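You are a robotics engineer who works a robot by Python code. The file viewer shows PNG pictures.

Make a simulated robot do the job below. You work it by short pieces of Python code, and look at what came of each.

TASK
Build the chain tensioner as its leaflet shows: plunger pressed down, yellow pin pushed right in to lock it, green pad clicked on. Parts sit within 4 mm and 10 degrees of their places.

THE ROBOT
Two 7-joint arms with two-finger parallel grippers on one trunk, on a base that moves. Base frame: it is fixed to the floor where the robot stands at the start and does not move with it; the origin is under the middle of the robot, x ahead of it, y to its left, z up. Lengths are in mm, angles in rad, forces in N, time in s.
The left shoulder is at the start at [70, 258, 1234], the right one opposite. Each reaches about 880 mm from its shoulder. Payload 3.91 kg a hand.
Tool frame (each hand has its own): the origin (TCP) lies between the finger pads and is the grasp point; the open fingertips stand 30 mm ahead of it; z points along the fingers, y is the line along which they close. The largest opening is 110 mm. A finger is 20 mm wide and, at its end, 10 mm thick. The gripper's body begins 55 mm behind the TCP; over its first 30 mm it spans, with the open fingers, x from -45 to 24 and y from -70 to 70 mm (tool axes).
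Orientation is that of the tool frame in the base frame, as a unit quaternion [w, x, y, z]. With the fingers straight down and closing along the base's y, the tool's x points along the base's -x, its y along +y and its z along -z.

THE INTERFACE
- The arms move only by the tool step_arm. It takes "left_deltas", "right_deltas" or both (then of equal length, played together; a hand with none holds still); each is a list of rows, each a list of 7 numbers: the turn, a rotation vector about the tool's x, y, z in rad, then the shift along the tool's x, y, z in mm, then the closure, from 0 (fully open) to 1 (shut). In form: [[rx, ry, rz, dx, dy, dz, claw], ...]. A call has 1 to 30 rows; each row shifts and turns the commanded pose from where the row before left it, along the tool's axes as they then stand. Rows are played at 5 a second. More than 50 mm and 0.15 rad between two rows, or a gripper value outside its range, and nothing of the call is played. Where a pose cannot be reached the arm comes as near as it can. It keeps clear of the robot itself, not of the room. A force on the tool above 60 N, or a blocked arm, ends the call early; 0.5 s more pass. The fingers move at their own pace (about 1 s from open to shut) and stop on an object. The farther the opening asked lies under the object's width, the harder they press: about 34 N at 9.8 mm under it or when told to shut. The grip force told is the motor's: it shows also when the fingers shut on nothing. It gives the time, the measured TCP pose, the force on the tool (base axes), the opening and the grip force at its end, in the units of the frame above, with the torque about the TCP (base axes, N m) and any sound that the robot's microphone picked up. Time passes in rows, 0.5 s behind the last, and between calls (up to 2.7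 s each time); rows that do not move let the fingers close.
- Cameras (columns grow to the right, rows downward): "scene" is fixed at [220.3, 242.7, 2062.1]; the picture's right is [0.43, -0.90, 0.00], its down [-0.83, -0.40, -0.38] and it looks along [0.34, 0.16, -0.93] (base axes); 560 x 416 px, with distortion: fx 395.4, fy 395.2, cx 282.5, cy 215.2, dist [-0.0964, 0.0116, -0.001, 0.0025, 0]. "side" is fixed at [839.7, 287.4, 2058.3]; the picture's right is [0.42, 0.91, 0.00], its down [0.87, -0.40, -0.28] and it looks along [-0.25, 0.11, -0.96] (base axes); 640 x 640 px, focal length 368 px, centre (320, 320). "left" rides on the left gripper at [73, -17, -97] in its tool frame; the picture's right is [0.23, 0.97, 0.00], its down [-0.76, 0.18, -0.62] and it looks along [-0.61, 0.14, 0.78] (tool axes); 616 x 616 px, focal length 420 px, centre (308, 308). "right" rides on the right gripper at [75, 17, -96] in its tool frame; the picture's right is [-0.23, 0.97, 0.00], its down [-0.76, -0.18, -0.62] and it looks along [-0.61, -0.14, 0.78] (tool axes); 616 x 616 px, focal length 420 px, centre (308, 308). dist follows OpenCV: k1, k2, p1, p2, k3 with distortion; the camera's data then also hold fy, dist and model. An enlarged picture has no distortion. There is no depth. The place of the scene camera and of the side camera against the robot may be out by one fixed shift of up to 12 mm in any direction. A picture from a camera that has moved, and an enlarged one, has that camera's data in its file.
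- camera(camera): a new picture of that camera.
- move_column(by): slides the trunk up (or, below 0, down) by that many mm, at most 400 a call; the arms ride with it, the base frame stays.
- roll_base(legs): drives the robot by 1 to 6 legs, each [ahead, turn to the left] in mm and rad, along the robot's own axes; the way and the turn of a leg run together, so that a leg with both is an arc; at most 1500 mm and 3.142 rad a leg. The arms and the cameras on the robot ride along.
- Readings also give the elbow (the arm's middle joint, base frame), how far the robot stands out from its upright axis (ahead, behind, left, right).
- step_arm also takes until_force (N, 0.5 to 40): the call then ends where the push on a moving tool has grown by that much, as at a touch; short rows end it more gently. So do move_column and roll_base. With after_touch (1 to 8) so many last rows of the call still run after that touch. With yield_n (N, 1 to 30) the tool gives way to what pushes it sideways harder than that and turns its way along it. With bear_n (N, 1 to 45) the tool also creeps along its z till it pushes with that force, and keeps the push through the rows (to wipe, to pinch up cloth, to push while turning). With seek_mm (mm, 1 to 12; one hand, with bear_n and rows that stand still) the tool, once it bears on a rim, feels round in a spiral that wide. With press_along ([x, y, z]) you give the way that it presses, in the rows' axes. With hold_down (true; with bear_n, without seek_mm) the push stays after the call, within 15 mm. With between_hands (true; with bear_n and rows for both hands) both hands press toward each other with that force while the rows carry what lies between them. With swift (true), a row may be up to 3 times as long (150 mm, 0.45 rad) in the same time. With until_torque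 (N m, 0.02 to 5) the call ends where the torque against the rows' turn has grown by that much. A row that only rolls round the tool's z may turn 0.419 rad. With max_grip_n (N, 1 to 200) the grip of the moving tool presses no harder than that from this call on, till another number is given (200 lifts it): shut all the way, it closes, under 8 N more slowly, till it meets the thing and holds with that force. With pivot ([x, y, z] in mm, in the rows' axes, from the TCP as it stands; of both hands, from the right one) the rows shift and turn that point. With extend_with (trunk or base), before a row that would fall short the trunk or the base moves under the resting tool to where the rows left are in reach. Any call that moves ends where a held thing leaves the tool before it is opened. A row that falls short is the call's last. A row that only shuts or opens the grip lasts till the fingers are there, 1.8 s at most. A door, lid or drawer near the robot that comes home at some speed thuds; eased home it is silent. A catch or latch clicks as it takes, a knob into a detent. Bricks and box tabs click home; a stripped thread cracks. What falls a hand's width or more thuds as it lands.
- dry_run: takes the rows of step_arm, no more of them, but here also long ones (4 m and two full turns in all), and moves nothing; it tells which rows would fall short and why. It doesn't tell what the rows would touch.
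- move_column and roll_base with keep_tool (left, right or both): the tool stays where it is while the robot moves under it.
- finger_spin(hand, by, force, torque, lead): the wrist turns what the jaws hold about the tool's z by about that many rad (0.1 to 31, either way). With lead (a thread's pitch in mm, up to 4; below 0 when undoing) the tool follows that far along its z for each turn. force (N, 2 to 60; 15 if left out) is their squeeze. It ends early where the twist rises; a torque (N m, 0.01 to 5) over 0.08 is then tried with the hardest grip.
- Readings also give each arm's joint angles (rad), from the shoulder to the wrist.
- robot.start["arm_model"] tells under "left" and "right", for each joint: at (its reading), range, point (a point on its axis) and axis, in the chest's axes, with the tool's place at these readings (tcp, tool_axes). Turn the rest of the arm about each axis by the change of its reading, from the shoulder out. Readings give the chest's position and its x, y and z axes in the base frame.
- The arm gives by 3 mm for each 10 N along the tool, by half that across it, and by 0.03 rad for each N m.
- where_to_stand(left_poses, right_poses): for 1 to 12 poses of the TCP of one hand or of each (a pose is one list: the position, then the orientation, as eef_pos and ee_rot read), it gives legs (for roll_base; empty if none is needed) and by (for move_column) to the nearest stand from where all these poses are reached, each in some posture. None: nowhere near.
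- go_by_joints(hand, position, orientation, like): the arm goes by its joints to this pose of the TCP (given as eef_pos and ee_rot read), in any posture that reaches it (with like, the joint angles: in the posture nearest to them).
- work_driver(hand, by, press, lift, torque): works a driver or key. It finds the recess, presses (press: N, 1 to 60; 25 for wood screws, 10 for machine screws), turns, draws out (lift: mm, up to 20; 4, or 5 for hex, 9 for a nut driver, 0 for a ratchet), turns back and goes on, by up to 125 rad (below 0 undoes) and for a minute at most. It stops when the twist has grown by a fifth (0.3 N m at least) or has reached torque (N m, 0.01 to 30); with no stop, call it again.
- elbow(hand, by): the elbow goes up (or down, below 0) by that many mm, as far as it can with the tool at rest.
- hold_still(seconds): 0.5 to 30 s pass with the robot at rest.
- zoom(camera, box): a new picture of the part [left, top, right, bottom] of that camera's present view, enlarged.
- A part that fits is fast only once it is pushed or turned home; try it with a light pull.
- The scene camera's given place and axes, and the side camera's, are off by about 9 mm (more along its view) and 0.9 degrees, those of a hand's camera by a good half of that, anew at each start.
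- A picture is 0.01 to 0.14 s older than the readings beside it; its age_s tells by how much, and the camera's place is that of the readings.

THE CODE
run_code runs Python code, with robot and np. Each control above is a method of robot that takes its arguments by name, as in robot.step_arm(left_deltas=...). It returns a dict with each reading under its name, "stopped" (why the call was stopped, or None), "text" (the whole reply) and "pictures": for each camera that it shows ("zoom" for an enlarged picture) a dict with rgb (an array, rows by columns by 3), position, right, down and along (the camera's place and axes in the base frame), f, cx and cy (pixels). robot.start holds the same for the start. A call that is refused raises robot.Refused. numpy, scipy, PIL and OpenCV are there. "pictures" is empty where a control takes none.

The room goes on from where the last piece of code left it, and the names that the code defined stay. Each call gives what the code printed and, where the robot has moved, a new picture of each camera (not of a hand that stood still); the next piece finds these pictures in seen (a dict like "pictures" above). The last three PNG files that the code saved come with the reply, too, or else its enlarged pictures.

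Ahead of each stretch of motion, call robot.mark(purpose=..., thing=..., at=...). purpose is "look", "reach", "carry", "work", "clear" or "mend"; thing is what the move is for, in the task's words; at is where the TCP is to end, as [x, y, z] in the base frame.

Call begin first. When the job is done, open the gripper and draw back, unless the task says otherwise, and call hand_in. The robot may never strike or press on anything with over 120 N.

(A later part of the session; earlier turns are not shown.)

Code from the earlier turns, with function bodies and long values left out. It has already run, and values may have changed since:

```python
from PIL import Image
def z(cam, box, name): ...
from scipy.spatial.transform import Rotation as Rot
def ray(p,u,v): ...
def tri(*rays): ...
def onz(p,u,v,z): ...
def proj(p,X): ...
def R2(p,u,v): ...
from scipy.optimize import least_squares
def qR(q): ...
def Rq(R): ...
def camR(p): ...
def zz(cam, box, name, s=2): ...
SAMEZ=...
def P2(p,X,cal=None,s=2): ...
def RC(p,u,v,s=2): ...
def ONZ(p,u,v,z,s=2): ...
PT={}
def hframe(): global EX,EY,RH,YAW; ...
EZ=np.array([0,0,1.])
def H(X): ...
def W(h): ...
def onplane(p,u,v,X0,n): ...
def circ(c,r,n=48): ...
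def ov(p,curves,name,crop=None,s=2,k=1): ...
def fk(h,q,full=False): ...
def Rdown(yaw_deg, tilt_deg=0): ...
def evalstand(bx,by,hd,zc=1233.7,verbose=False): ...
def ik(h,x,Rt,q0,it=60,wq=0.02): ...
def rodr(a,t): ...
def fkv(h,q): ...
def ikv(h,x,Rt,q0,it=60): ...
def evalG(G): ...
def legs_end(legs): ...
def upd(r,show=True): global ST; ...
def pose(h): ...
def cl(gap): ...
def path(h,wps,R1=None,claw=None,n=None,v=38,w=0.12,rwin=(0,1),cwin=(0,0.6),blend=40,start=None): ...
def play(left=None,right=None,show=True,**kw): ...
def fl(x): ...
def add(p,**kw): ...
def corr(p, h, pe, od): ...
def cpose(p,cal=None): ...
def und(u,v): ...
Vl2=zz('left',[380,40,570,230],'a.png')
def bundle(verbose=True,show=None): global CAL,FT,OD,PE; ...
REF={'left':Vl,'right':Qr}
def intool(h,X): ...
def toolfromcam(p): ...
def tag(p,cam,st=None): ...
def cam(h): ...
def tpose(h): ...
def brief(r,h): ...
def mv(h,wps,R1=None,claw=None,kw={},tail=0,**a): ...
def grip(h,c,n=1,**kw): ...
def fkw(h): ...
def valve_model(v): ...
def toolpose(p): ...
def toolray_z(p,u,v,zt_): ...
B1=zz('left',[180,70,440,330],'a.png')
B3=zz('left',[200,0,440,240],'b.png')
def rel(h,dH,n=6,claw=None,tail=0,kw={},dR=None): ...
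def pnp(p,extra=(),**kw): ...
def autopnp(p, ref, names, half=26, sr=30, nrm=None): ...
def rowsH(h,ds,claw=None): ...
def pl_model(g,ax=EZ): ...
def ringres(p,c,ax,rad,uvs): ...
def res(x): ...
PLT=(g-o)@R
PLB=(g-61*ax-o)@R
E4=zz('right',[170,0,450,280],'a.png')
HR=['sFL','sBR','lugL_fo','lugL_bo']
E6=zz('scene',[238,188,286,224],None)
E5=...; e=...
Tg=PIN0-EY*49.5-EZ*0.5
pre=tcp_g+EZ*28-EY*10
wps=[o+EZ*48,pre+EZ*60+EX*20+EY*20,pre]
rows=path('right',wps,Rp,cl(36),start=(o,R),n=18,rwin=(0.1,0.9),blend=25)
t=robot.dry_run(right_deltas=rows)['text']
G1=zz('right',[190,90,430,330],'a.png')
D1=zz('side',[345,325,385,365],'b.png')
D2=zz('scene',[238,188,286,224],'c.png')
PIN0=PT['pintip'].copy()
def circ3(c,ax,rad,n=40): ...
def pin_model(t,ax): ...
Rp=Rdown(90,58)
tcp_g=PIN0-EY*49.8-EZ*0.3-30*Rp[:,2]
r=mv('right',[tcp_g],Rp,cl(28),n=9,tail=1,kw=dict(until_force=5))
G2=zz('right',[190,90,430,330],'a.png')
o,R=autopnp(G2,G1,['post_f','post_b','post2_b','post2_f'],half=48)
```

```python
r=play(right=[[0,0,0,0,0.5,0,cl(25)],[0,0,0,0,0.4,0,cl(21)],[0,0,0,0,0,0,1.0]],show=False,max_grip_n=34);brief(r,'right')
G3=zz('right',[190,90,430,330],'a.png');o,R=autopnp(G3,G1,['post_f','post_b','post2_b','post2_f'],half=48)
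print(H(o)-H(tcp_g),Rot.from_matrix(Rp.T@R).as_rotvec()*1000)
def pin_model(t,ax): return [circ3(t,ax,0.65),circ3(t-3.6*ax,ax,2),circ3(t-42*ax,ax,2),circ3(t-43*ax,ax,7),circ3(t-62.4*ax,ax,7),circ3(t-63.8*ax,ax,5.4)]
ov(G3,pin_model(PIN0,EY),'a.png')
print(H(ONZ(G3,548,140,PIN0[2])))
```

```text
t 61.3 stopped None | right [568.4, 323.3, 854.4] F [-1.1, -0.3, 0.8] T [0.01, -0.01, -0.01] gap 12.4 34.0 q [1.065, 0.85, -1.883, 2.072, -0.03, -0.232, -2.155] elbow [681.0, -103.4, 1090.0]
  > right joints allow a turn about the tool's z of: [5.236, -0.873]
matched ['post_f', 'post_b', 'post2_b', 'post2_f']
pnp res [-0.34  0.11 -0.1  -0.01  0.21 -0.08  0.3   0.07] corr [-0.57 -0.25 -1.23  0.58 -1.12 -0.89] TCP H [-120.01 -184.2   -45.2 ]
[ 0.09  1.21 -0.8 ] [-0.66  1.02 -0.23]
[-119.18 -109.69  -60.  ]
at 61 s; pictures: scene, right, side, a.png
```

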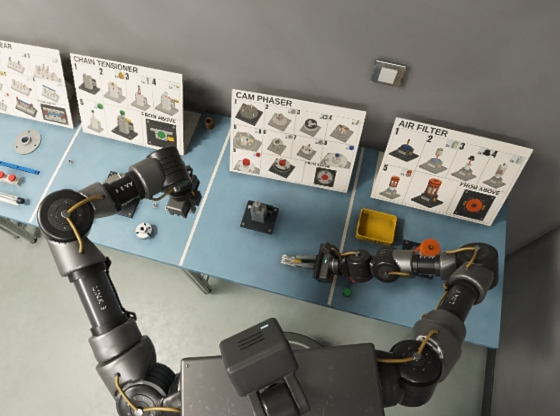

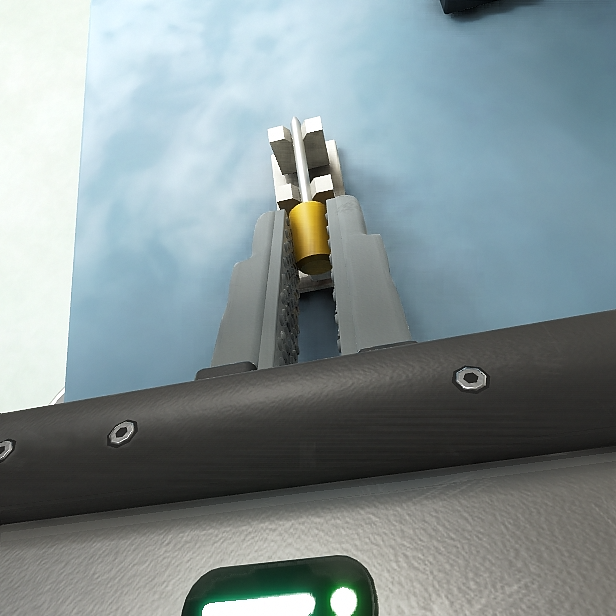

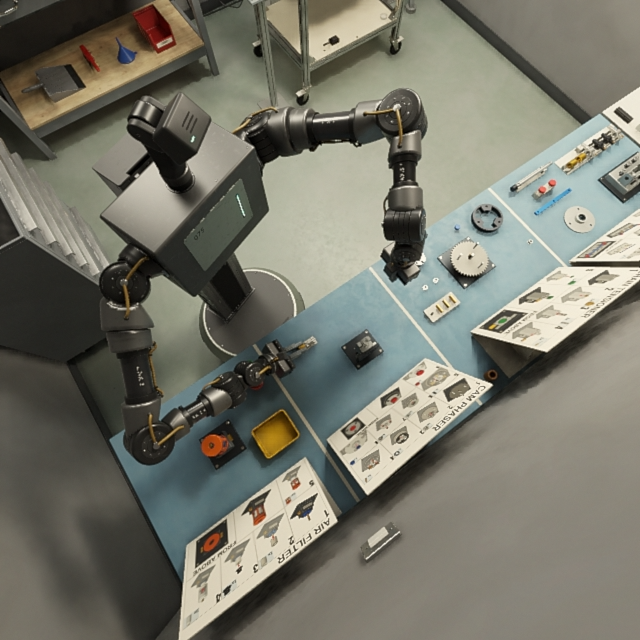

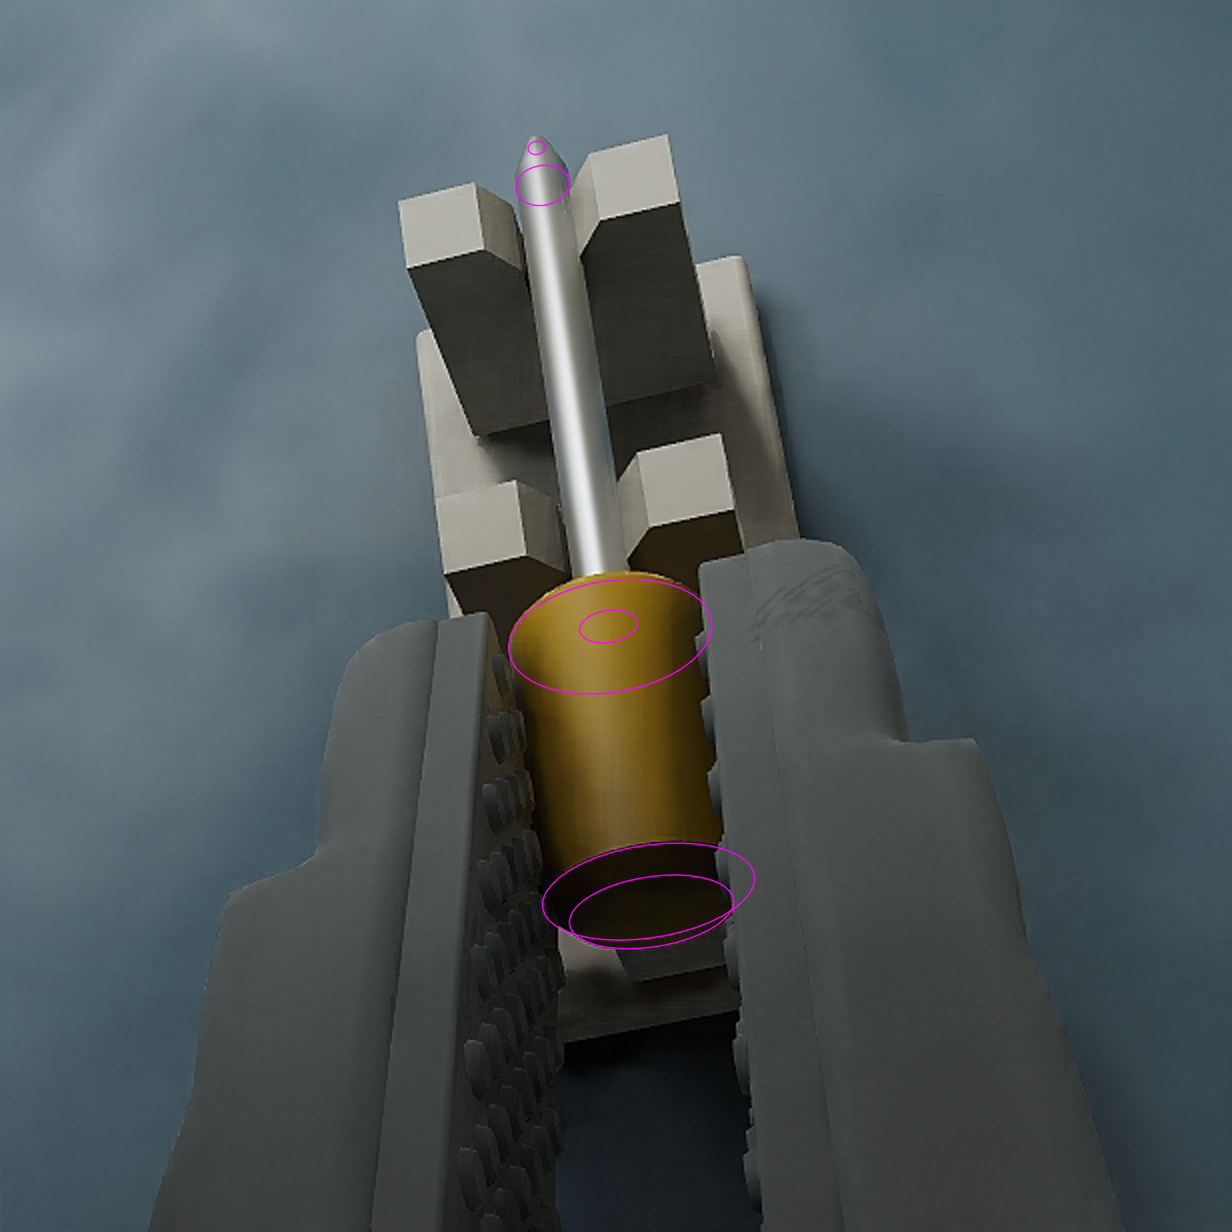

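```python
PINT=(PIN0+EZ*0.2+EY*0.1-o)@R; PINA=EY@R; print(PINT,PINA)
tgt=W([-7.5,-34,7.5])-R@PINT
robot.mark(purpose='carry',thing='yellow pin',at=fl(tgt))
r=mv('right',[o+EZ*40,tgt-EY*22,tgt],None,None,n=14,blend=20,tail=1)
K1=zz('right',[180,0,460,280],'a.png')
for n in ['sFL','sFR','sBL','sBR','lugR_fo','lugR_fi','lugR_bo','lugL_fo','lugL_fi','pltop']: print(n,P2(K1,PT[n]))
K2=zz('right',[245,40,355,150],'b.png')
K3=zz('scene',[245,195,305,240],'c.png')
```

```text
[26.83 -0.13 70.63] [ 0.53 -0.    0.85]
t 64.6 stopped None | right [663.7, 417.6, 922.0] F [0.1, 0.1, -0.4] T [0.03, 0.0, 0.01] gap 12.4 33.7 q [1.302, 0.679, -1.785, 1.794, -0.239, -0.038, -1.887] elbow [712.2, -26.4, 1144.5]
  > right joints allow a turn about the tool's z of: [5.236, -1.222]
sFL [338.97 531.73]
sFR [ 402.12 1104.1 ]
sBL [883.97 393.97]
sBR [1027.41  973.66]
lugR_fo [401.22 395.01]
lugR_fi [389.26 308.84]
lugR_bo [543.8  358.26]
lugL_fo [354.26  45.45]
lugL_fi [366.09 119.07]
pltop [ 432.24 -223.16]
at 65 s; pictures: scene, right, side, a.png, b.png, c.png
```

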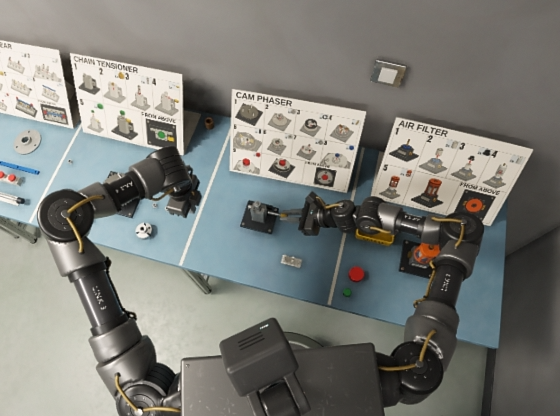

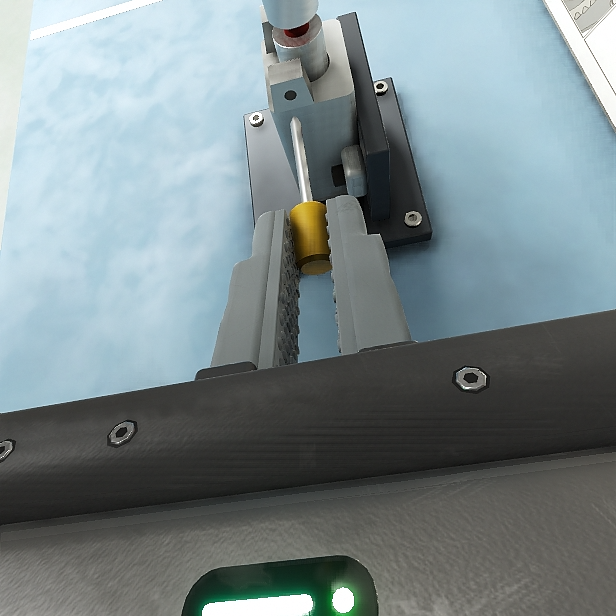

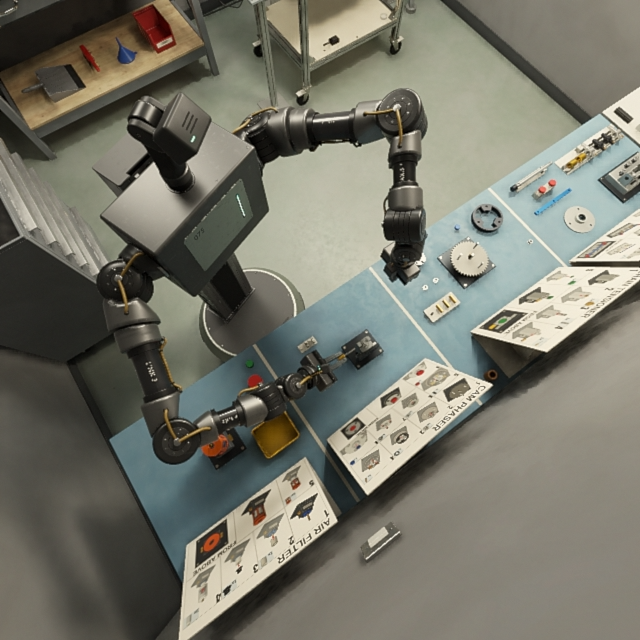

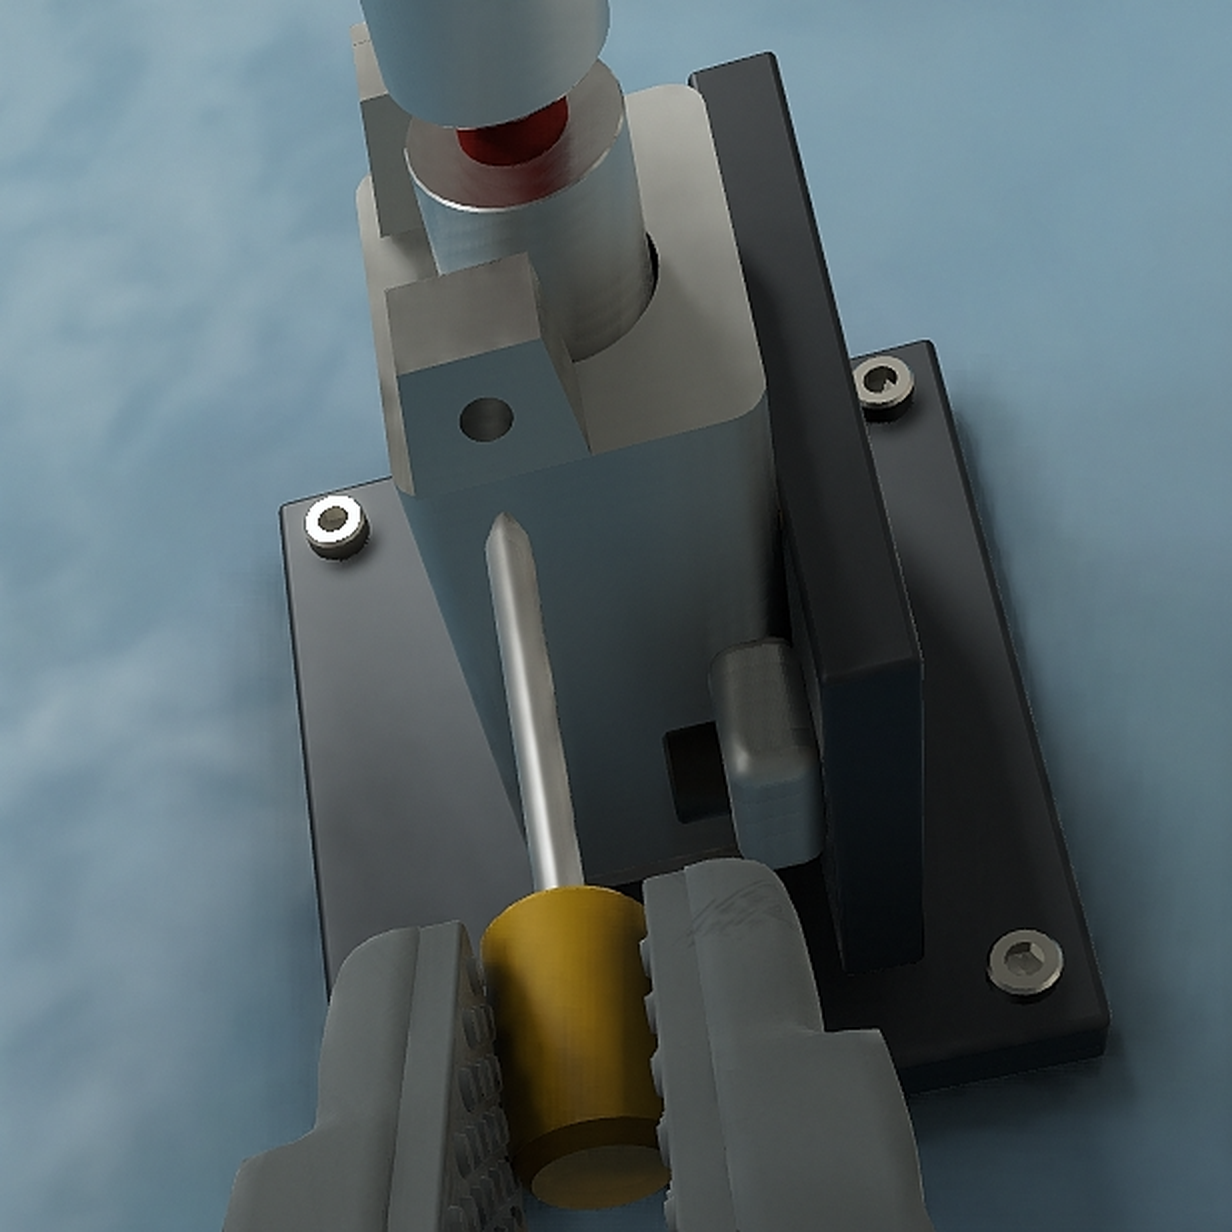

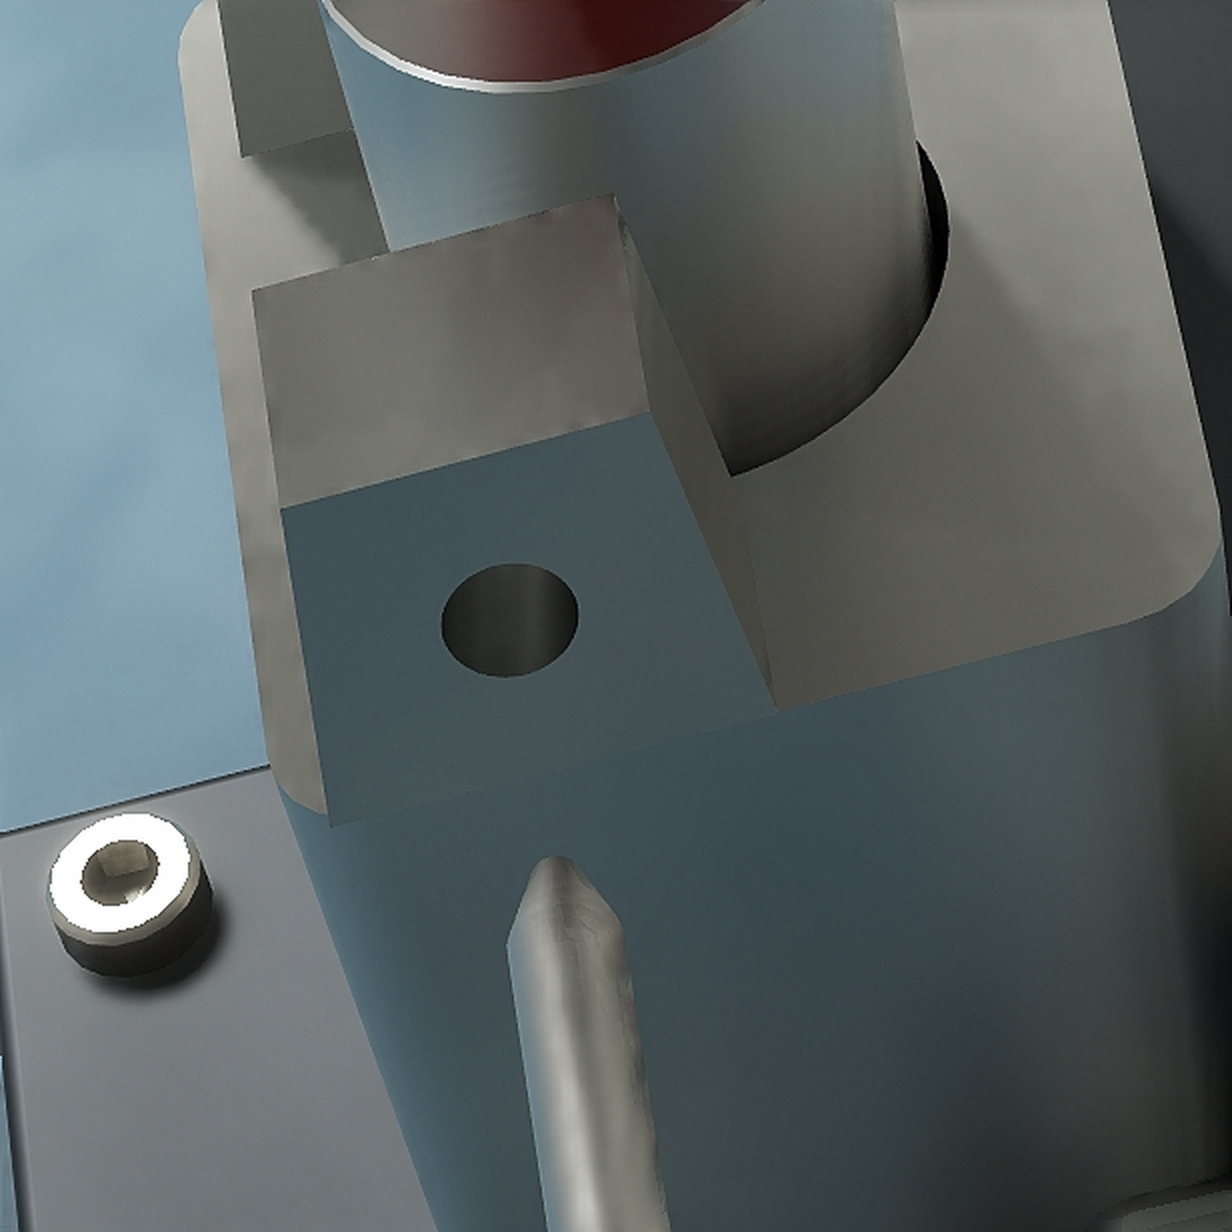

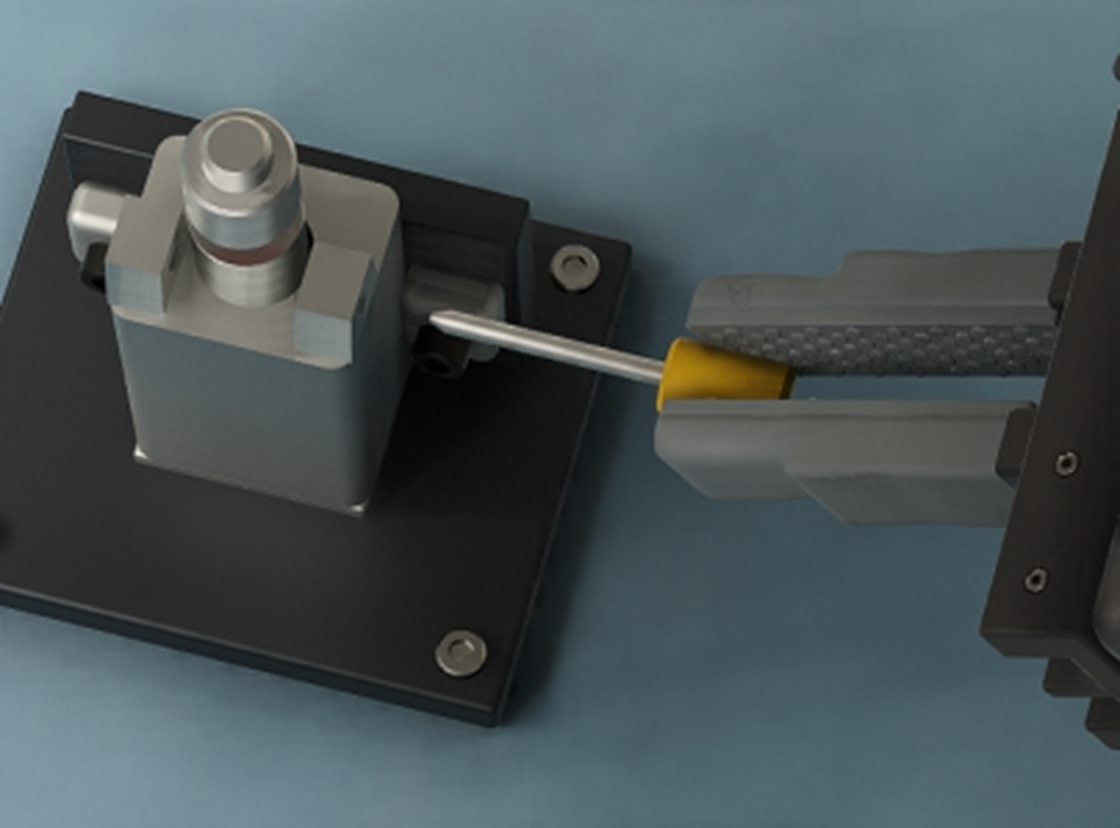

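```python
add(K1,sFL=(334,519),sBL=(882,380),sBR=(1025,962),lugL_fi=(361,100))
add(K2,lugR_fo=(280,509),lugR_bo=(651,411),lugR_fi=(252,290),lugR_bi=(614,193),sFL=(124,876))
add(K3,sFR=(461,652),sBR=(574,267))
SAMEZ[4].append('lugR_bi')
bundle(False);REF['right']=K1;o,R=toolpose(K1)
for n in ['lugR_fo','lugR_bo','lugR_fi','lugR_bi','pltop']: print(n,H(PT[n]))
X0=(PT['lugR_fo']+PT['lugR_bo'])/2
HOLE=onplane(K2,510,620,X0,EY);print('hole',H(HOLE),H(onplane(K2,441,626,X0,EY)),H(onplane(K2,579,613,X0,EY)),'lug foot',H(onplane(K2,779,712,X0,EY)))
print('pin tip',H(o+R@PINT),P2(K2,o+R@PINT),'axis',(R@PINA)@RH); t=tri(RC(K2,556,871),RC(K3,430,317));print(H(t[0]),t[1])
def groove(p,lo,hi):
    s=least_squares(lambda x:ringres(p,W(x[:3]),EZ,10,lo)+ringres(p,W([x[0],x[1],x[3]]),EZ,10,hi)+[(x[1]-0.3)*2],[0,0,15,23]);print('groove',s.x,s.fun);return s.x
groove(K1,[(404,152),(430,196),(483,212),(550,198),(600,163),(624,115)],[(395,98),(430,121),(470,127),(520,119),(570,93),(600,58)])
Rl=Rdown(90);tgt=W([-0.3,0.5,45.6+30+8])
robot.mark(purpose='reach',thing='plunger',at=fl(tgt))
r=mv('left',[tgt+EZ*22,tgt],Rl,None,n=12,blend=20,tail=1)
L1=zz('left',[190,0,460,270],'a.png');ol,Rl_=autopnp(L1,B3,['sFL','sFR','sBL','lugL_fo','lugL_bo'])
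```

```text
lugR_fo [-13.98 -22.25  14.05]
lugR_bo [ -1.   -22.21  14.  ]
lugR_fi [-13.99 -12.09  14.04]
lugR_bi [ -0.97 -12.16  14.04]
pltop [-0.29  0.68 45.92]
hole [ -7.49 -22.23   7.1 ] [ -9.89 -22.23   7.59] [ -5.07 -22.23   6.64] lug foot [  1.03 -22.23   0.07]
pin tip [ -7.26 -34.47   7.7 ] [553.45 876.16] axis [ 0.  1. -0.]
[ -7.13 -33.95   7.42] [0.06, 0.06]
groove [-0.1   0.3  16.3  24.16] [ 0.18  0.15  0.07 -0.06 -0.04 -0.08 -0.12 -0.16 -0.12  0.04  0.19  0.09
 -0.  ]
Traceback (most recent call last):
  File "code52", line 16, in <module>
    r=mv('left',[tgt+EZ*22,tgt],Rl,None,n=12,blend=20,tail=1)
  File "code28", line 7, in mv
    rows=path(h,wps,R1,claw,start=tpose(h),**a); rows+= [[0,0,0,0,0,0,rows[-1][6]]]*tail
                                  ~~~~~^^^
  File "code27", line 17, in tpose
    e=PE[(h,tuple(REF[h]['T'][h][0]))]; p,R=cam(h)['T'][h]; return p+e[3:],Rot.from_rotvec(e[:3]).as_matrix()@R
      ~~^^^^^^^^^^^^^^^^^^^^^^^^^^^^^^
KeyError: ('left', (np.float64(651.012), np.float64(528.261), np.float64(931.72)))
at 65 s; pictures: none, as the robot has not moved
```

```python
REF['left']=B1
Rl=Rdown(90);tgt=W([-0.3,0.5,45+30+8])
robot.mark(purpose='reach',thing='plunger',at=fl(tgt))
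r=mv('left',[tgt+EZ*22,tgt],Rl,None,n=12,blend=20,tail=1)
L1=zz('left',[190,0,460,270],'a.png');ol,Rl_=autopnp(L1,B3,['sFL','sFR','sBL','lugL_fo','lugL_bo'])
```

```text
t 67.7 stopped None | left [648.1, 527.5, 980.3] F [-0.2, -1.1, 0.3] T [0.0, 0.02, -0.03] gap 0.2 13.1 q [1.826, -0.072, -2.101, 1.185, -1.148, 0.438, 0.941] elbow [424.1, 597.2, 1312.7]
  > left joints allow a turn about the tool's z of: [4.189, -2.094]
matched ['sFL', 'sFR', 'sBL', 'lugL_fo', 'lugL_bo']
pnp res [-0.78 -0.24  0.24  0.26  0.51  0.69  0.    0.72  0.18 -1.06] corr [-2.69 -1.3   0.58  1.48 -0.28  1.67] TCP H [-2.5   1.17 81.01]
at 68 s; pictures: scene, left, side, a.png
```

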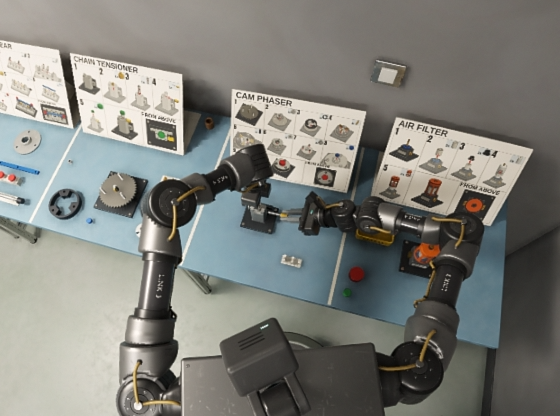

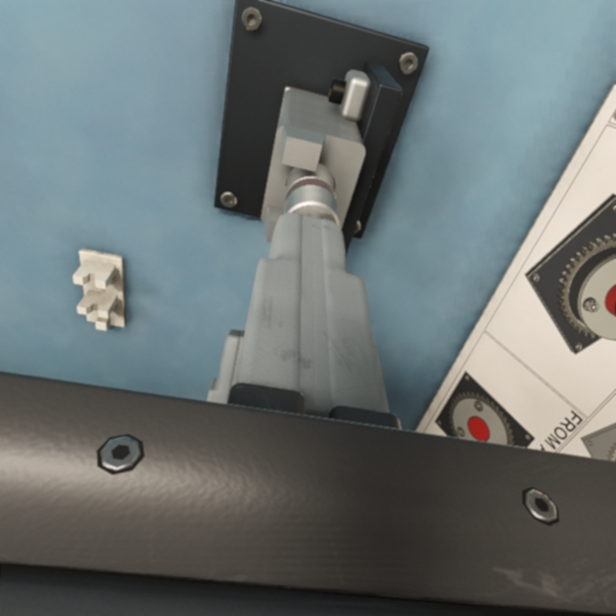

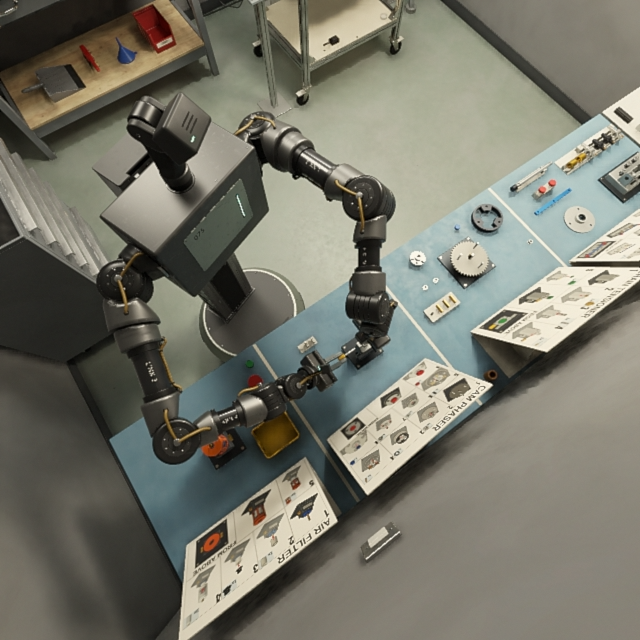

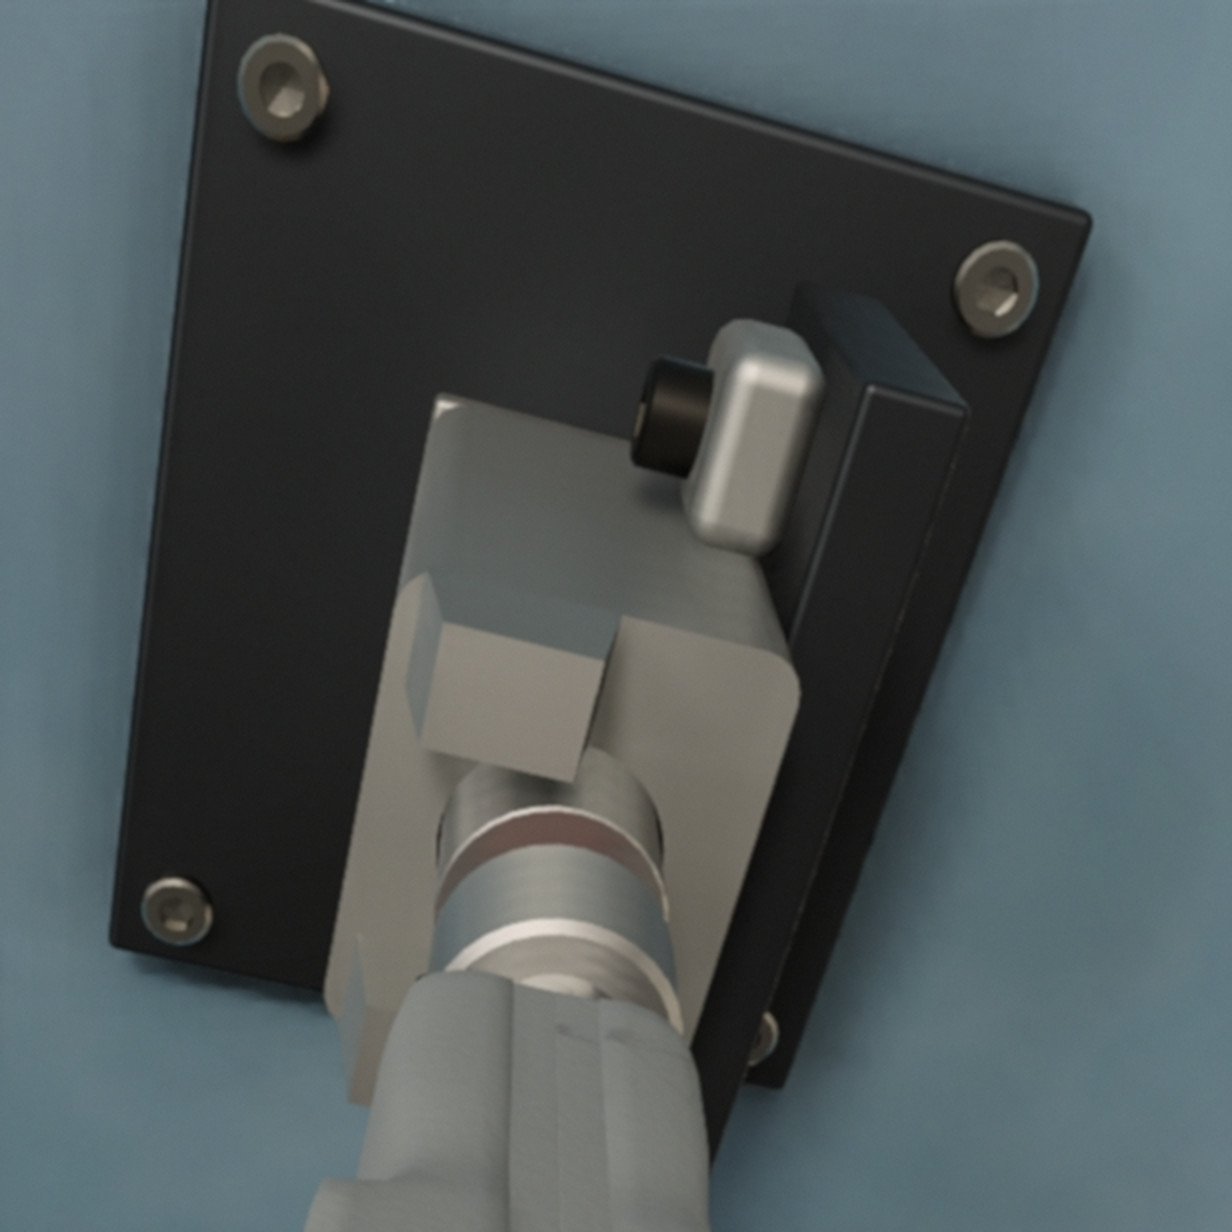

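```python
robot.mark(purpose='work',thing='plunger',at=fl(W([0,0,61.2])))
r=play(left=rowsH('left',[[0.6,-0.2,-1],[1.0,-0.3,-2],[0.7,-0.1,-2.5]]+[[0,0,-2.5]]*5+[[0,0,-1.8],[0,0,-1]]),show=False,until_force=30);brief(r,'left')
K4=zz('right',[180,0,460,280],'a.png')
KN=['sFL','sBL','sBR','lugR_fo','lugR_bo','lugR_fi']
o,R=autopnp(K4,K1,KN);print('tip',H(o+R@PINT))
L2=zz('left',[190,0,460,270],None);ol,Rl_=autopnp(L2,B3,['sFL','sFR','sBL','lugL_fo','lugL_bo'])
K5=zz('right',[240,0,360,120],'b.png')
```

```text
t 70.1 stopped None | left [649.3, 526.4, 961.5] F [-0.4, -1.0, 4.6] T [0.0, -0.03, 0.01] gap 0.2 13.1 q [1.789, -0.087, -2.115, 1.152, -1.133, 0.422, 0.93] elbow [426.8, 594.0, 1299.0]
  > left joints allow a turn about the tool's z of: [4.189, -2.269]
matched ['sFL', 'sBL', 'sBR', 'lugR_bo']
pnp res [ 0.11  0.14  0.13 -0.1  -0.18  0.01 -0.01  0.06] corr [-0.84 -0.57 -0.58 -0.01 -0.69 -1.01] TCP H [  -7.17 -108.68   22.91]
tip [ -7.21 -34.56   8.27]
matched ['sFL', 'sFR', 'sBL', 'lugL_fo', 'lugL_bo']
pnp res [-0.13 -0.01 -0.05  0.25  0.07  0.08 -0.09 -0.23  0.18  0.06] corr [-1.7   0.04  0.12  0.13  0.27  0.71] TCP H [ 0.05  0.28 63.  ]
at 70 s; pictures: scene, left, side, a.png, b.png
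```

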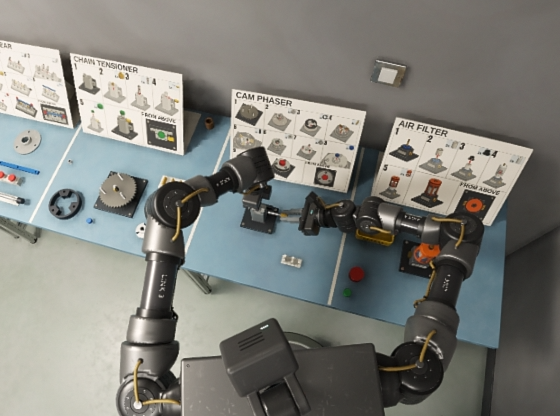

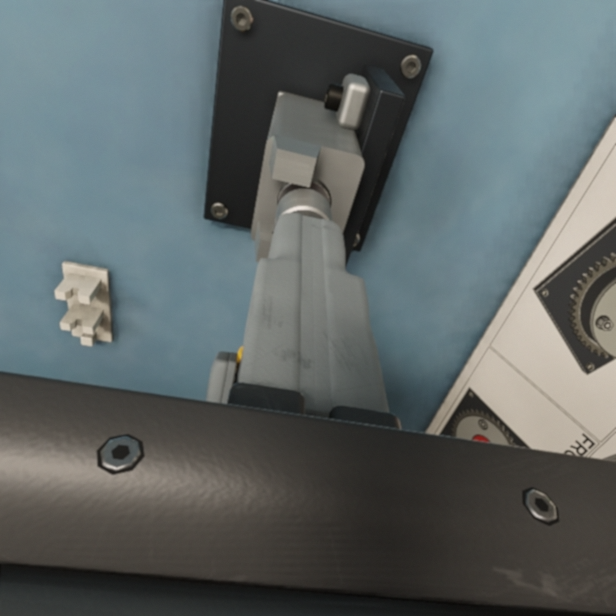

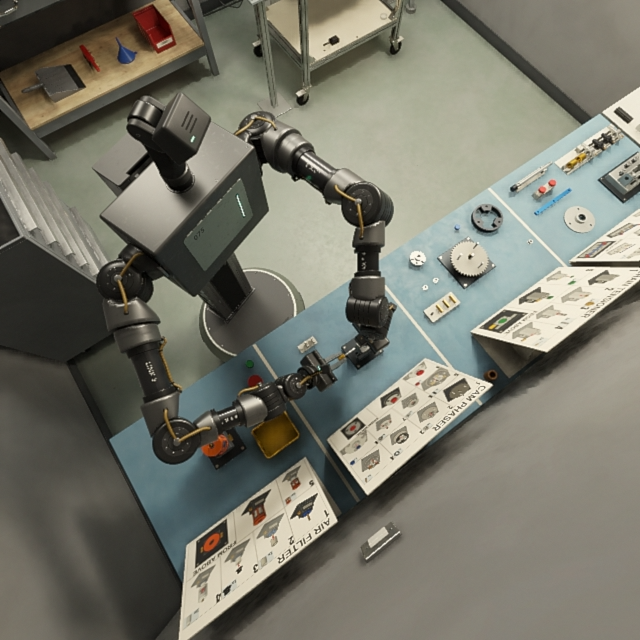

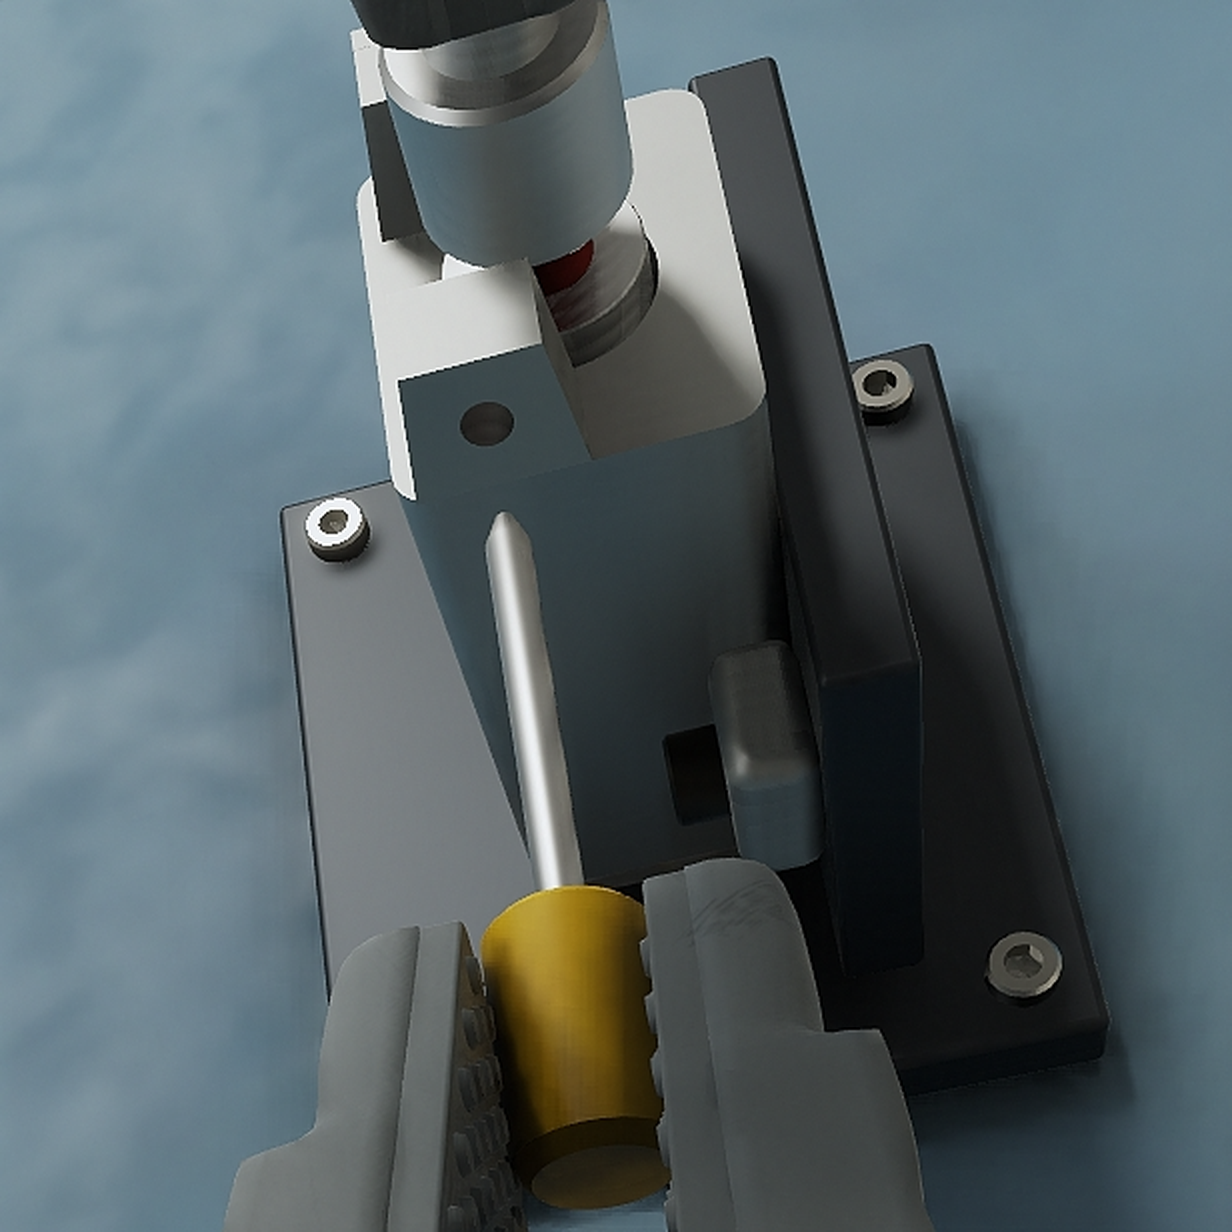

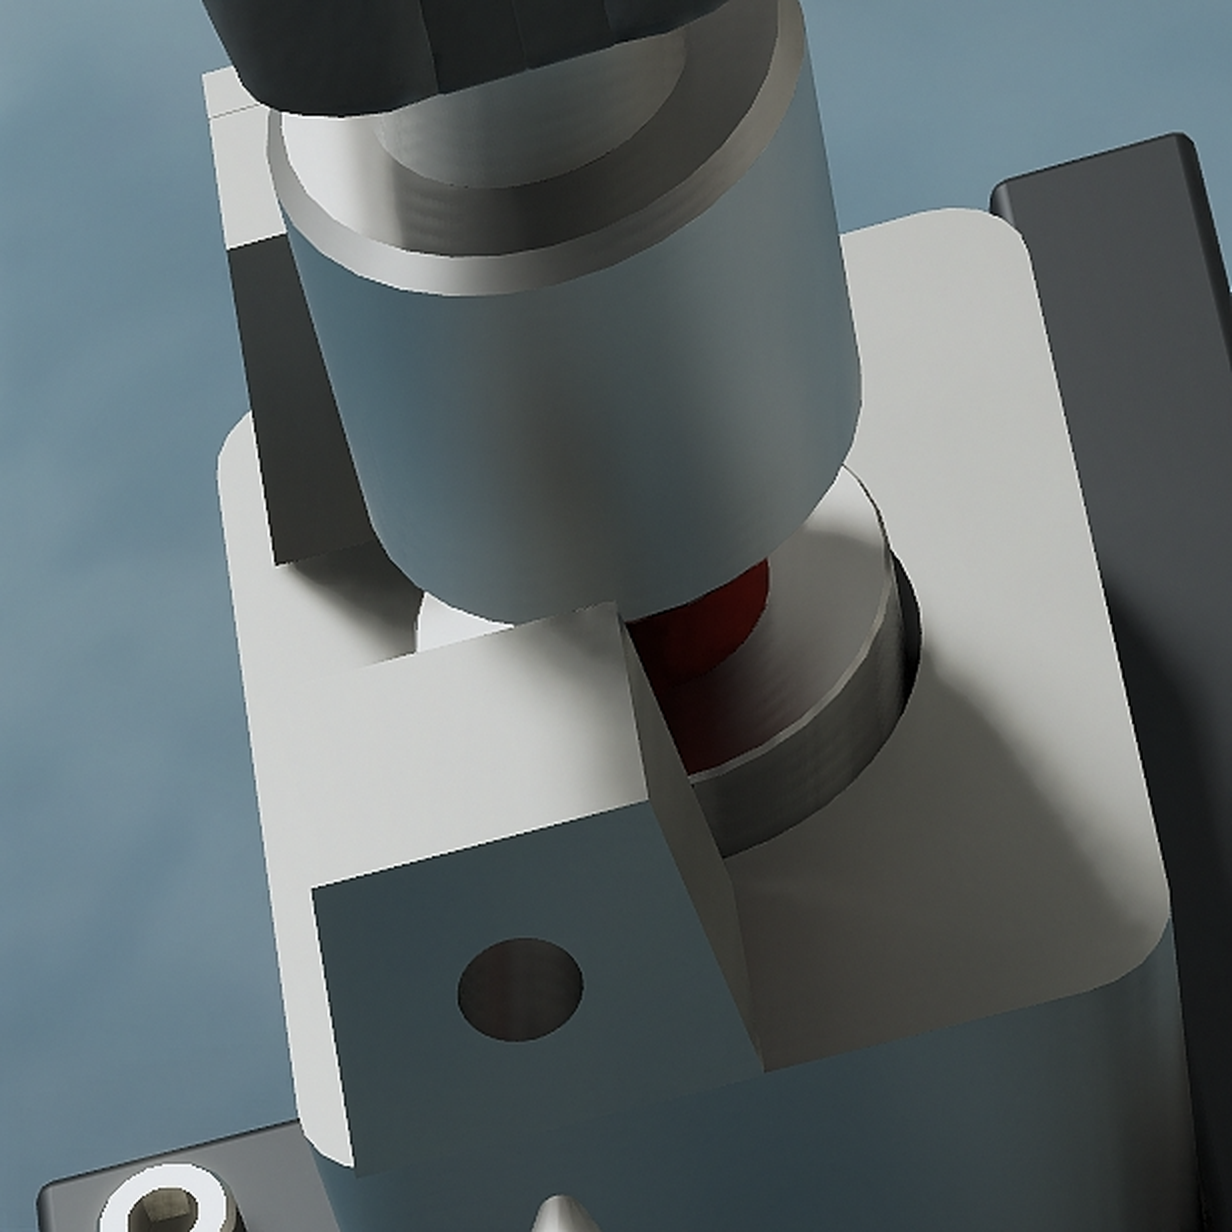

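```python
g=groove(K5,[(700,778),(760,750),(820,712),(870,650),(892,580),(875,505)],[(380,540),(430,592),(490,620),(680,606),(780,548),(850,450)])
PINT=PINT+(RH@[0.06,0.25,-0.15])@R
tip=H(o+R@PINT);d=H(HOLE)+[0,-2.3,0]-tip;dz=7.1-(g[2]+g[3])/2;print(d,dz)
robot.mark(purpose='work',thing='yellow pin',at=fl(W([-7.5,19.8,7.1])-R@PINT))
w=np.array([0.12,0.24,0.28,0.24,0.12,0])
r=play(left=rowsH('left',[[0,0,dz*k] for k in w]),right=rowsH('right',[d*k for k in w]),show=False);brief(r,'right');brief(r,'left')
K6=zz('right',[180,0,460,280],None);o,R=autopnp(K6,K4,KN);print('tip',H(o+R@PINT),(R@PINA)@RH*1000)
K7=zz('right',[240,15,360,135],'b.png')
L2=zz('left',[190,0,460,270],None);ol,Rl_=autopnp(L2,B3,['sFL','sFR','sBL','lugL_fo','lugL_bo'])
K8=zz('scene',[245,195,305,240],'c.png')
```

```text
groove [-0.19  0.3   3.11 10.92] [-0.04 -0.13  0.09  0.09  0.03 -0.11  0.05 -0.06 -0.02  0.02  0.06 -0.06
  0.  ]
[-0.34  9.78 -1.02] 0.08802278271750108
t 71.5 stopped None | right [662.3, 428.1, 921.1] F [-0.4, -1.0, 0.0] T [0.01, -0.01, 0.0] gap 12.4 34.0 q [1.299, 0.654, -1.78, 1.775, -0.241, -0.044, -1.881] elbow [712.8, -15.7, 1142.7]
  > left joints allow a turn about the tool's z of: [4.189, -2.269]
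  > right joints allow a turn about the tool's z of: [5.236, -1.222]
t 71.5 stopped None | left [649.3, 526.4, 961.5] F [-0.7, 0.5, 5.6] T [0.0, 0.03, -0.01] gap 0.2 12.1 q [1.789, -0.086, -2.115, 1.152, -1.133, 0.422, 0.93] elbow [426.8, 594.0, 1299.0]
  > left joints allow a turn about the tool's z of: [4.189, -2.269]
  > right joints allow a turn about the tool's z of: [5.236, -1.222]
matched ['sFL', 'sBL', 'sBR', 'lugR_fo', 'lugR_bo', 'lugR_fi']
pnp res [ 0.05  0.06  0.26 -0.07  0.03  0.19  0.18  0.    0.12  0.23 -0.41 -0.23] corr [-0.77 -1.23 -2.02  1.42 -1.61 -0.38] TCP H [ -6.87 -98.96  21.85]
tip [ -6.85 -24.59   7.05] [   0.64 1000.     -0.67]
matched ['sFL', 'sFR', 'sBL', 'lugL_fo', 'lugL_bo']
pnp res [ 0.34  0.14 -0.48  0.38 -0.01 -0.24 -0.09  0.07  0.13 -0.21] corr [-1.99  0.18 -0.08  0.08  0.3   0.68] TCP H [ 0.01  0.39 62.88]
at 72 s; pictures: scene, right, side, b.png, c.png
```

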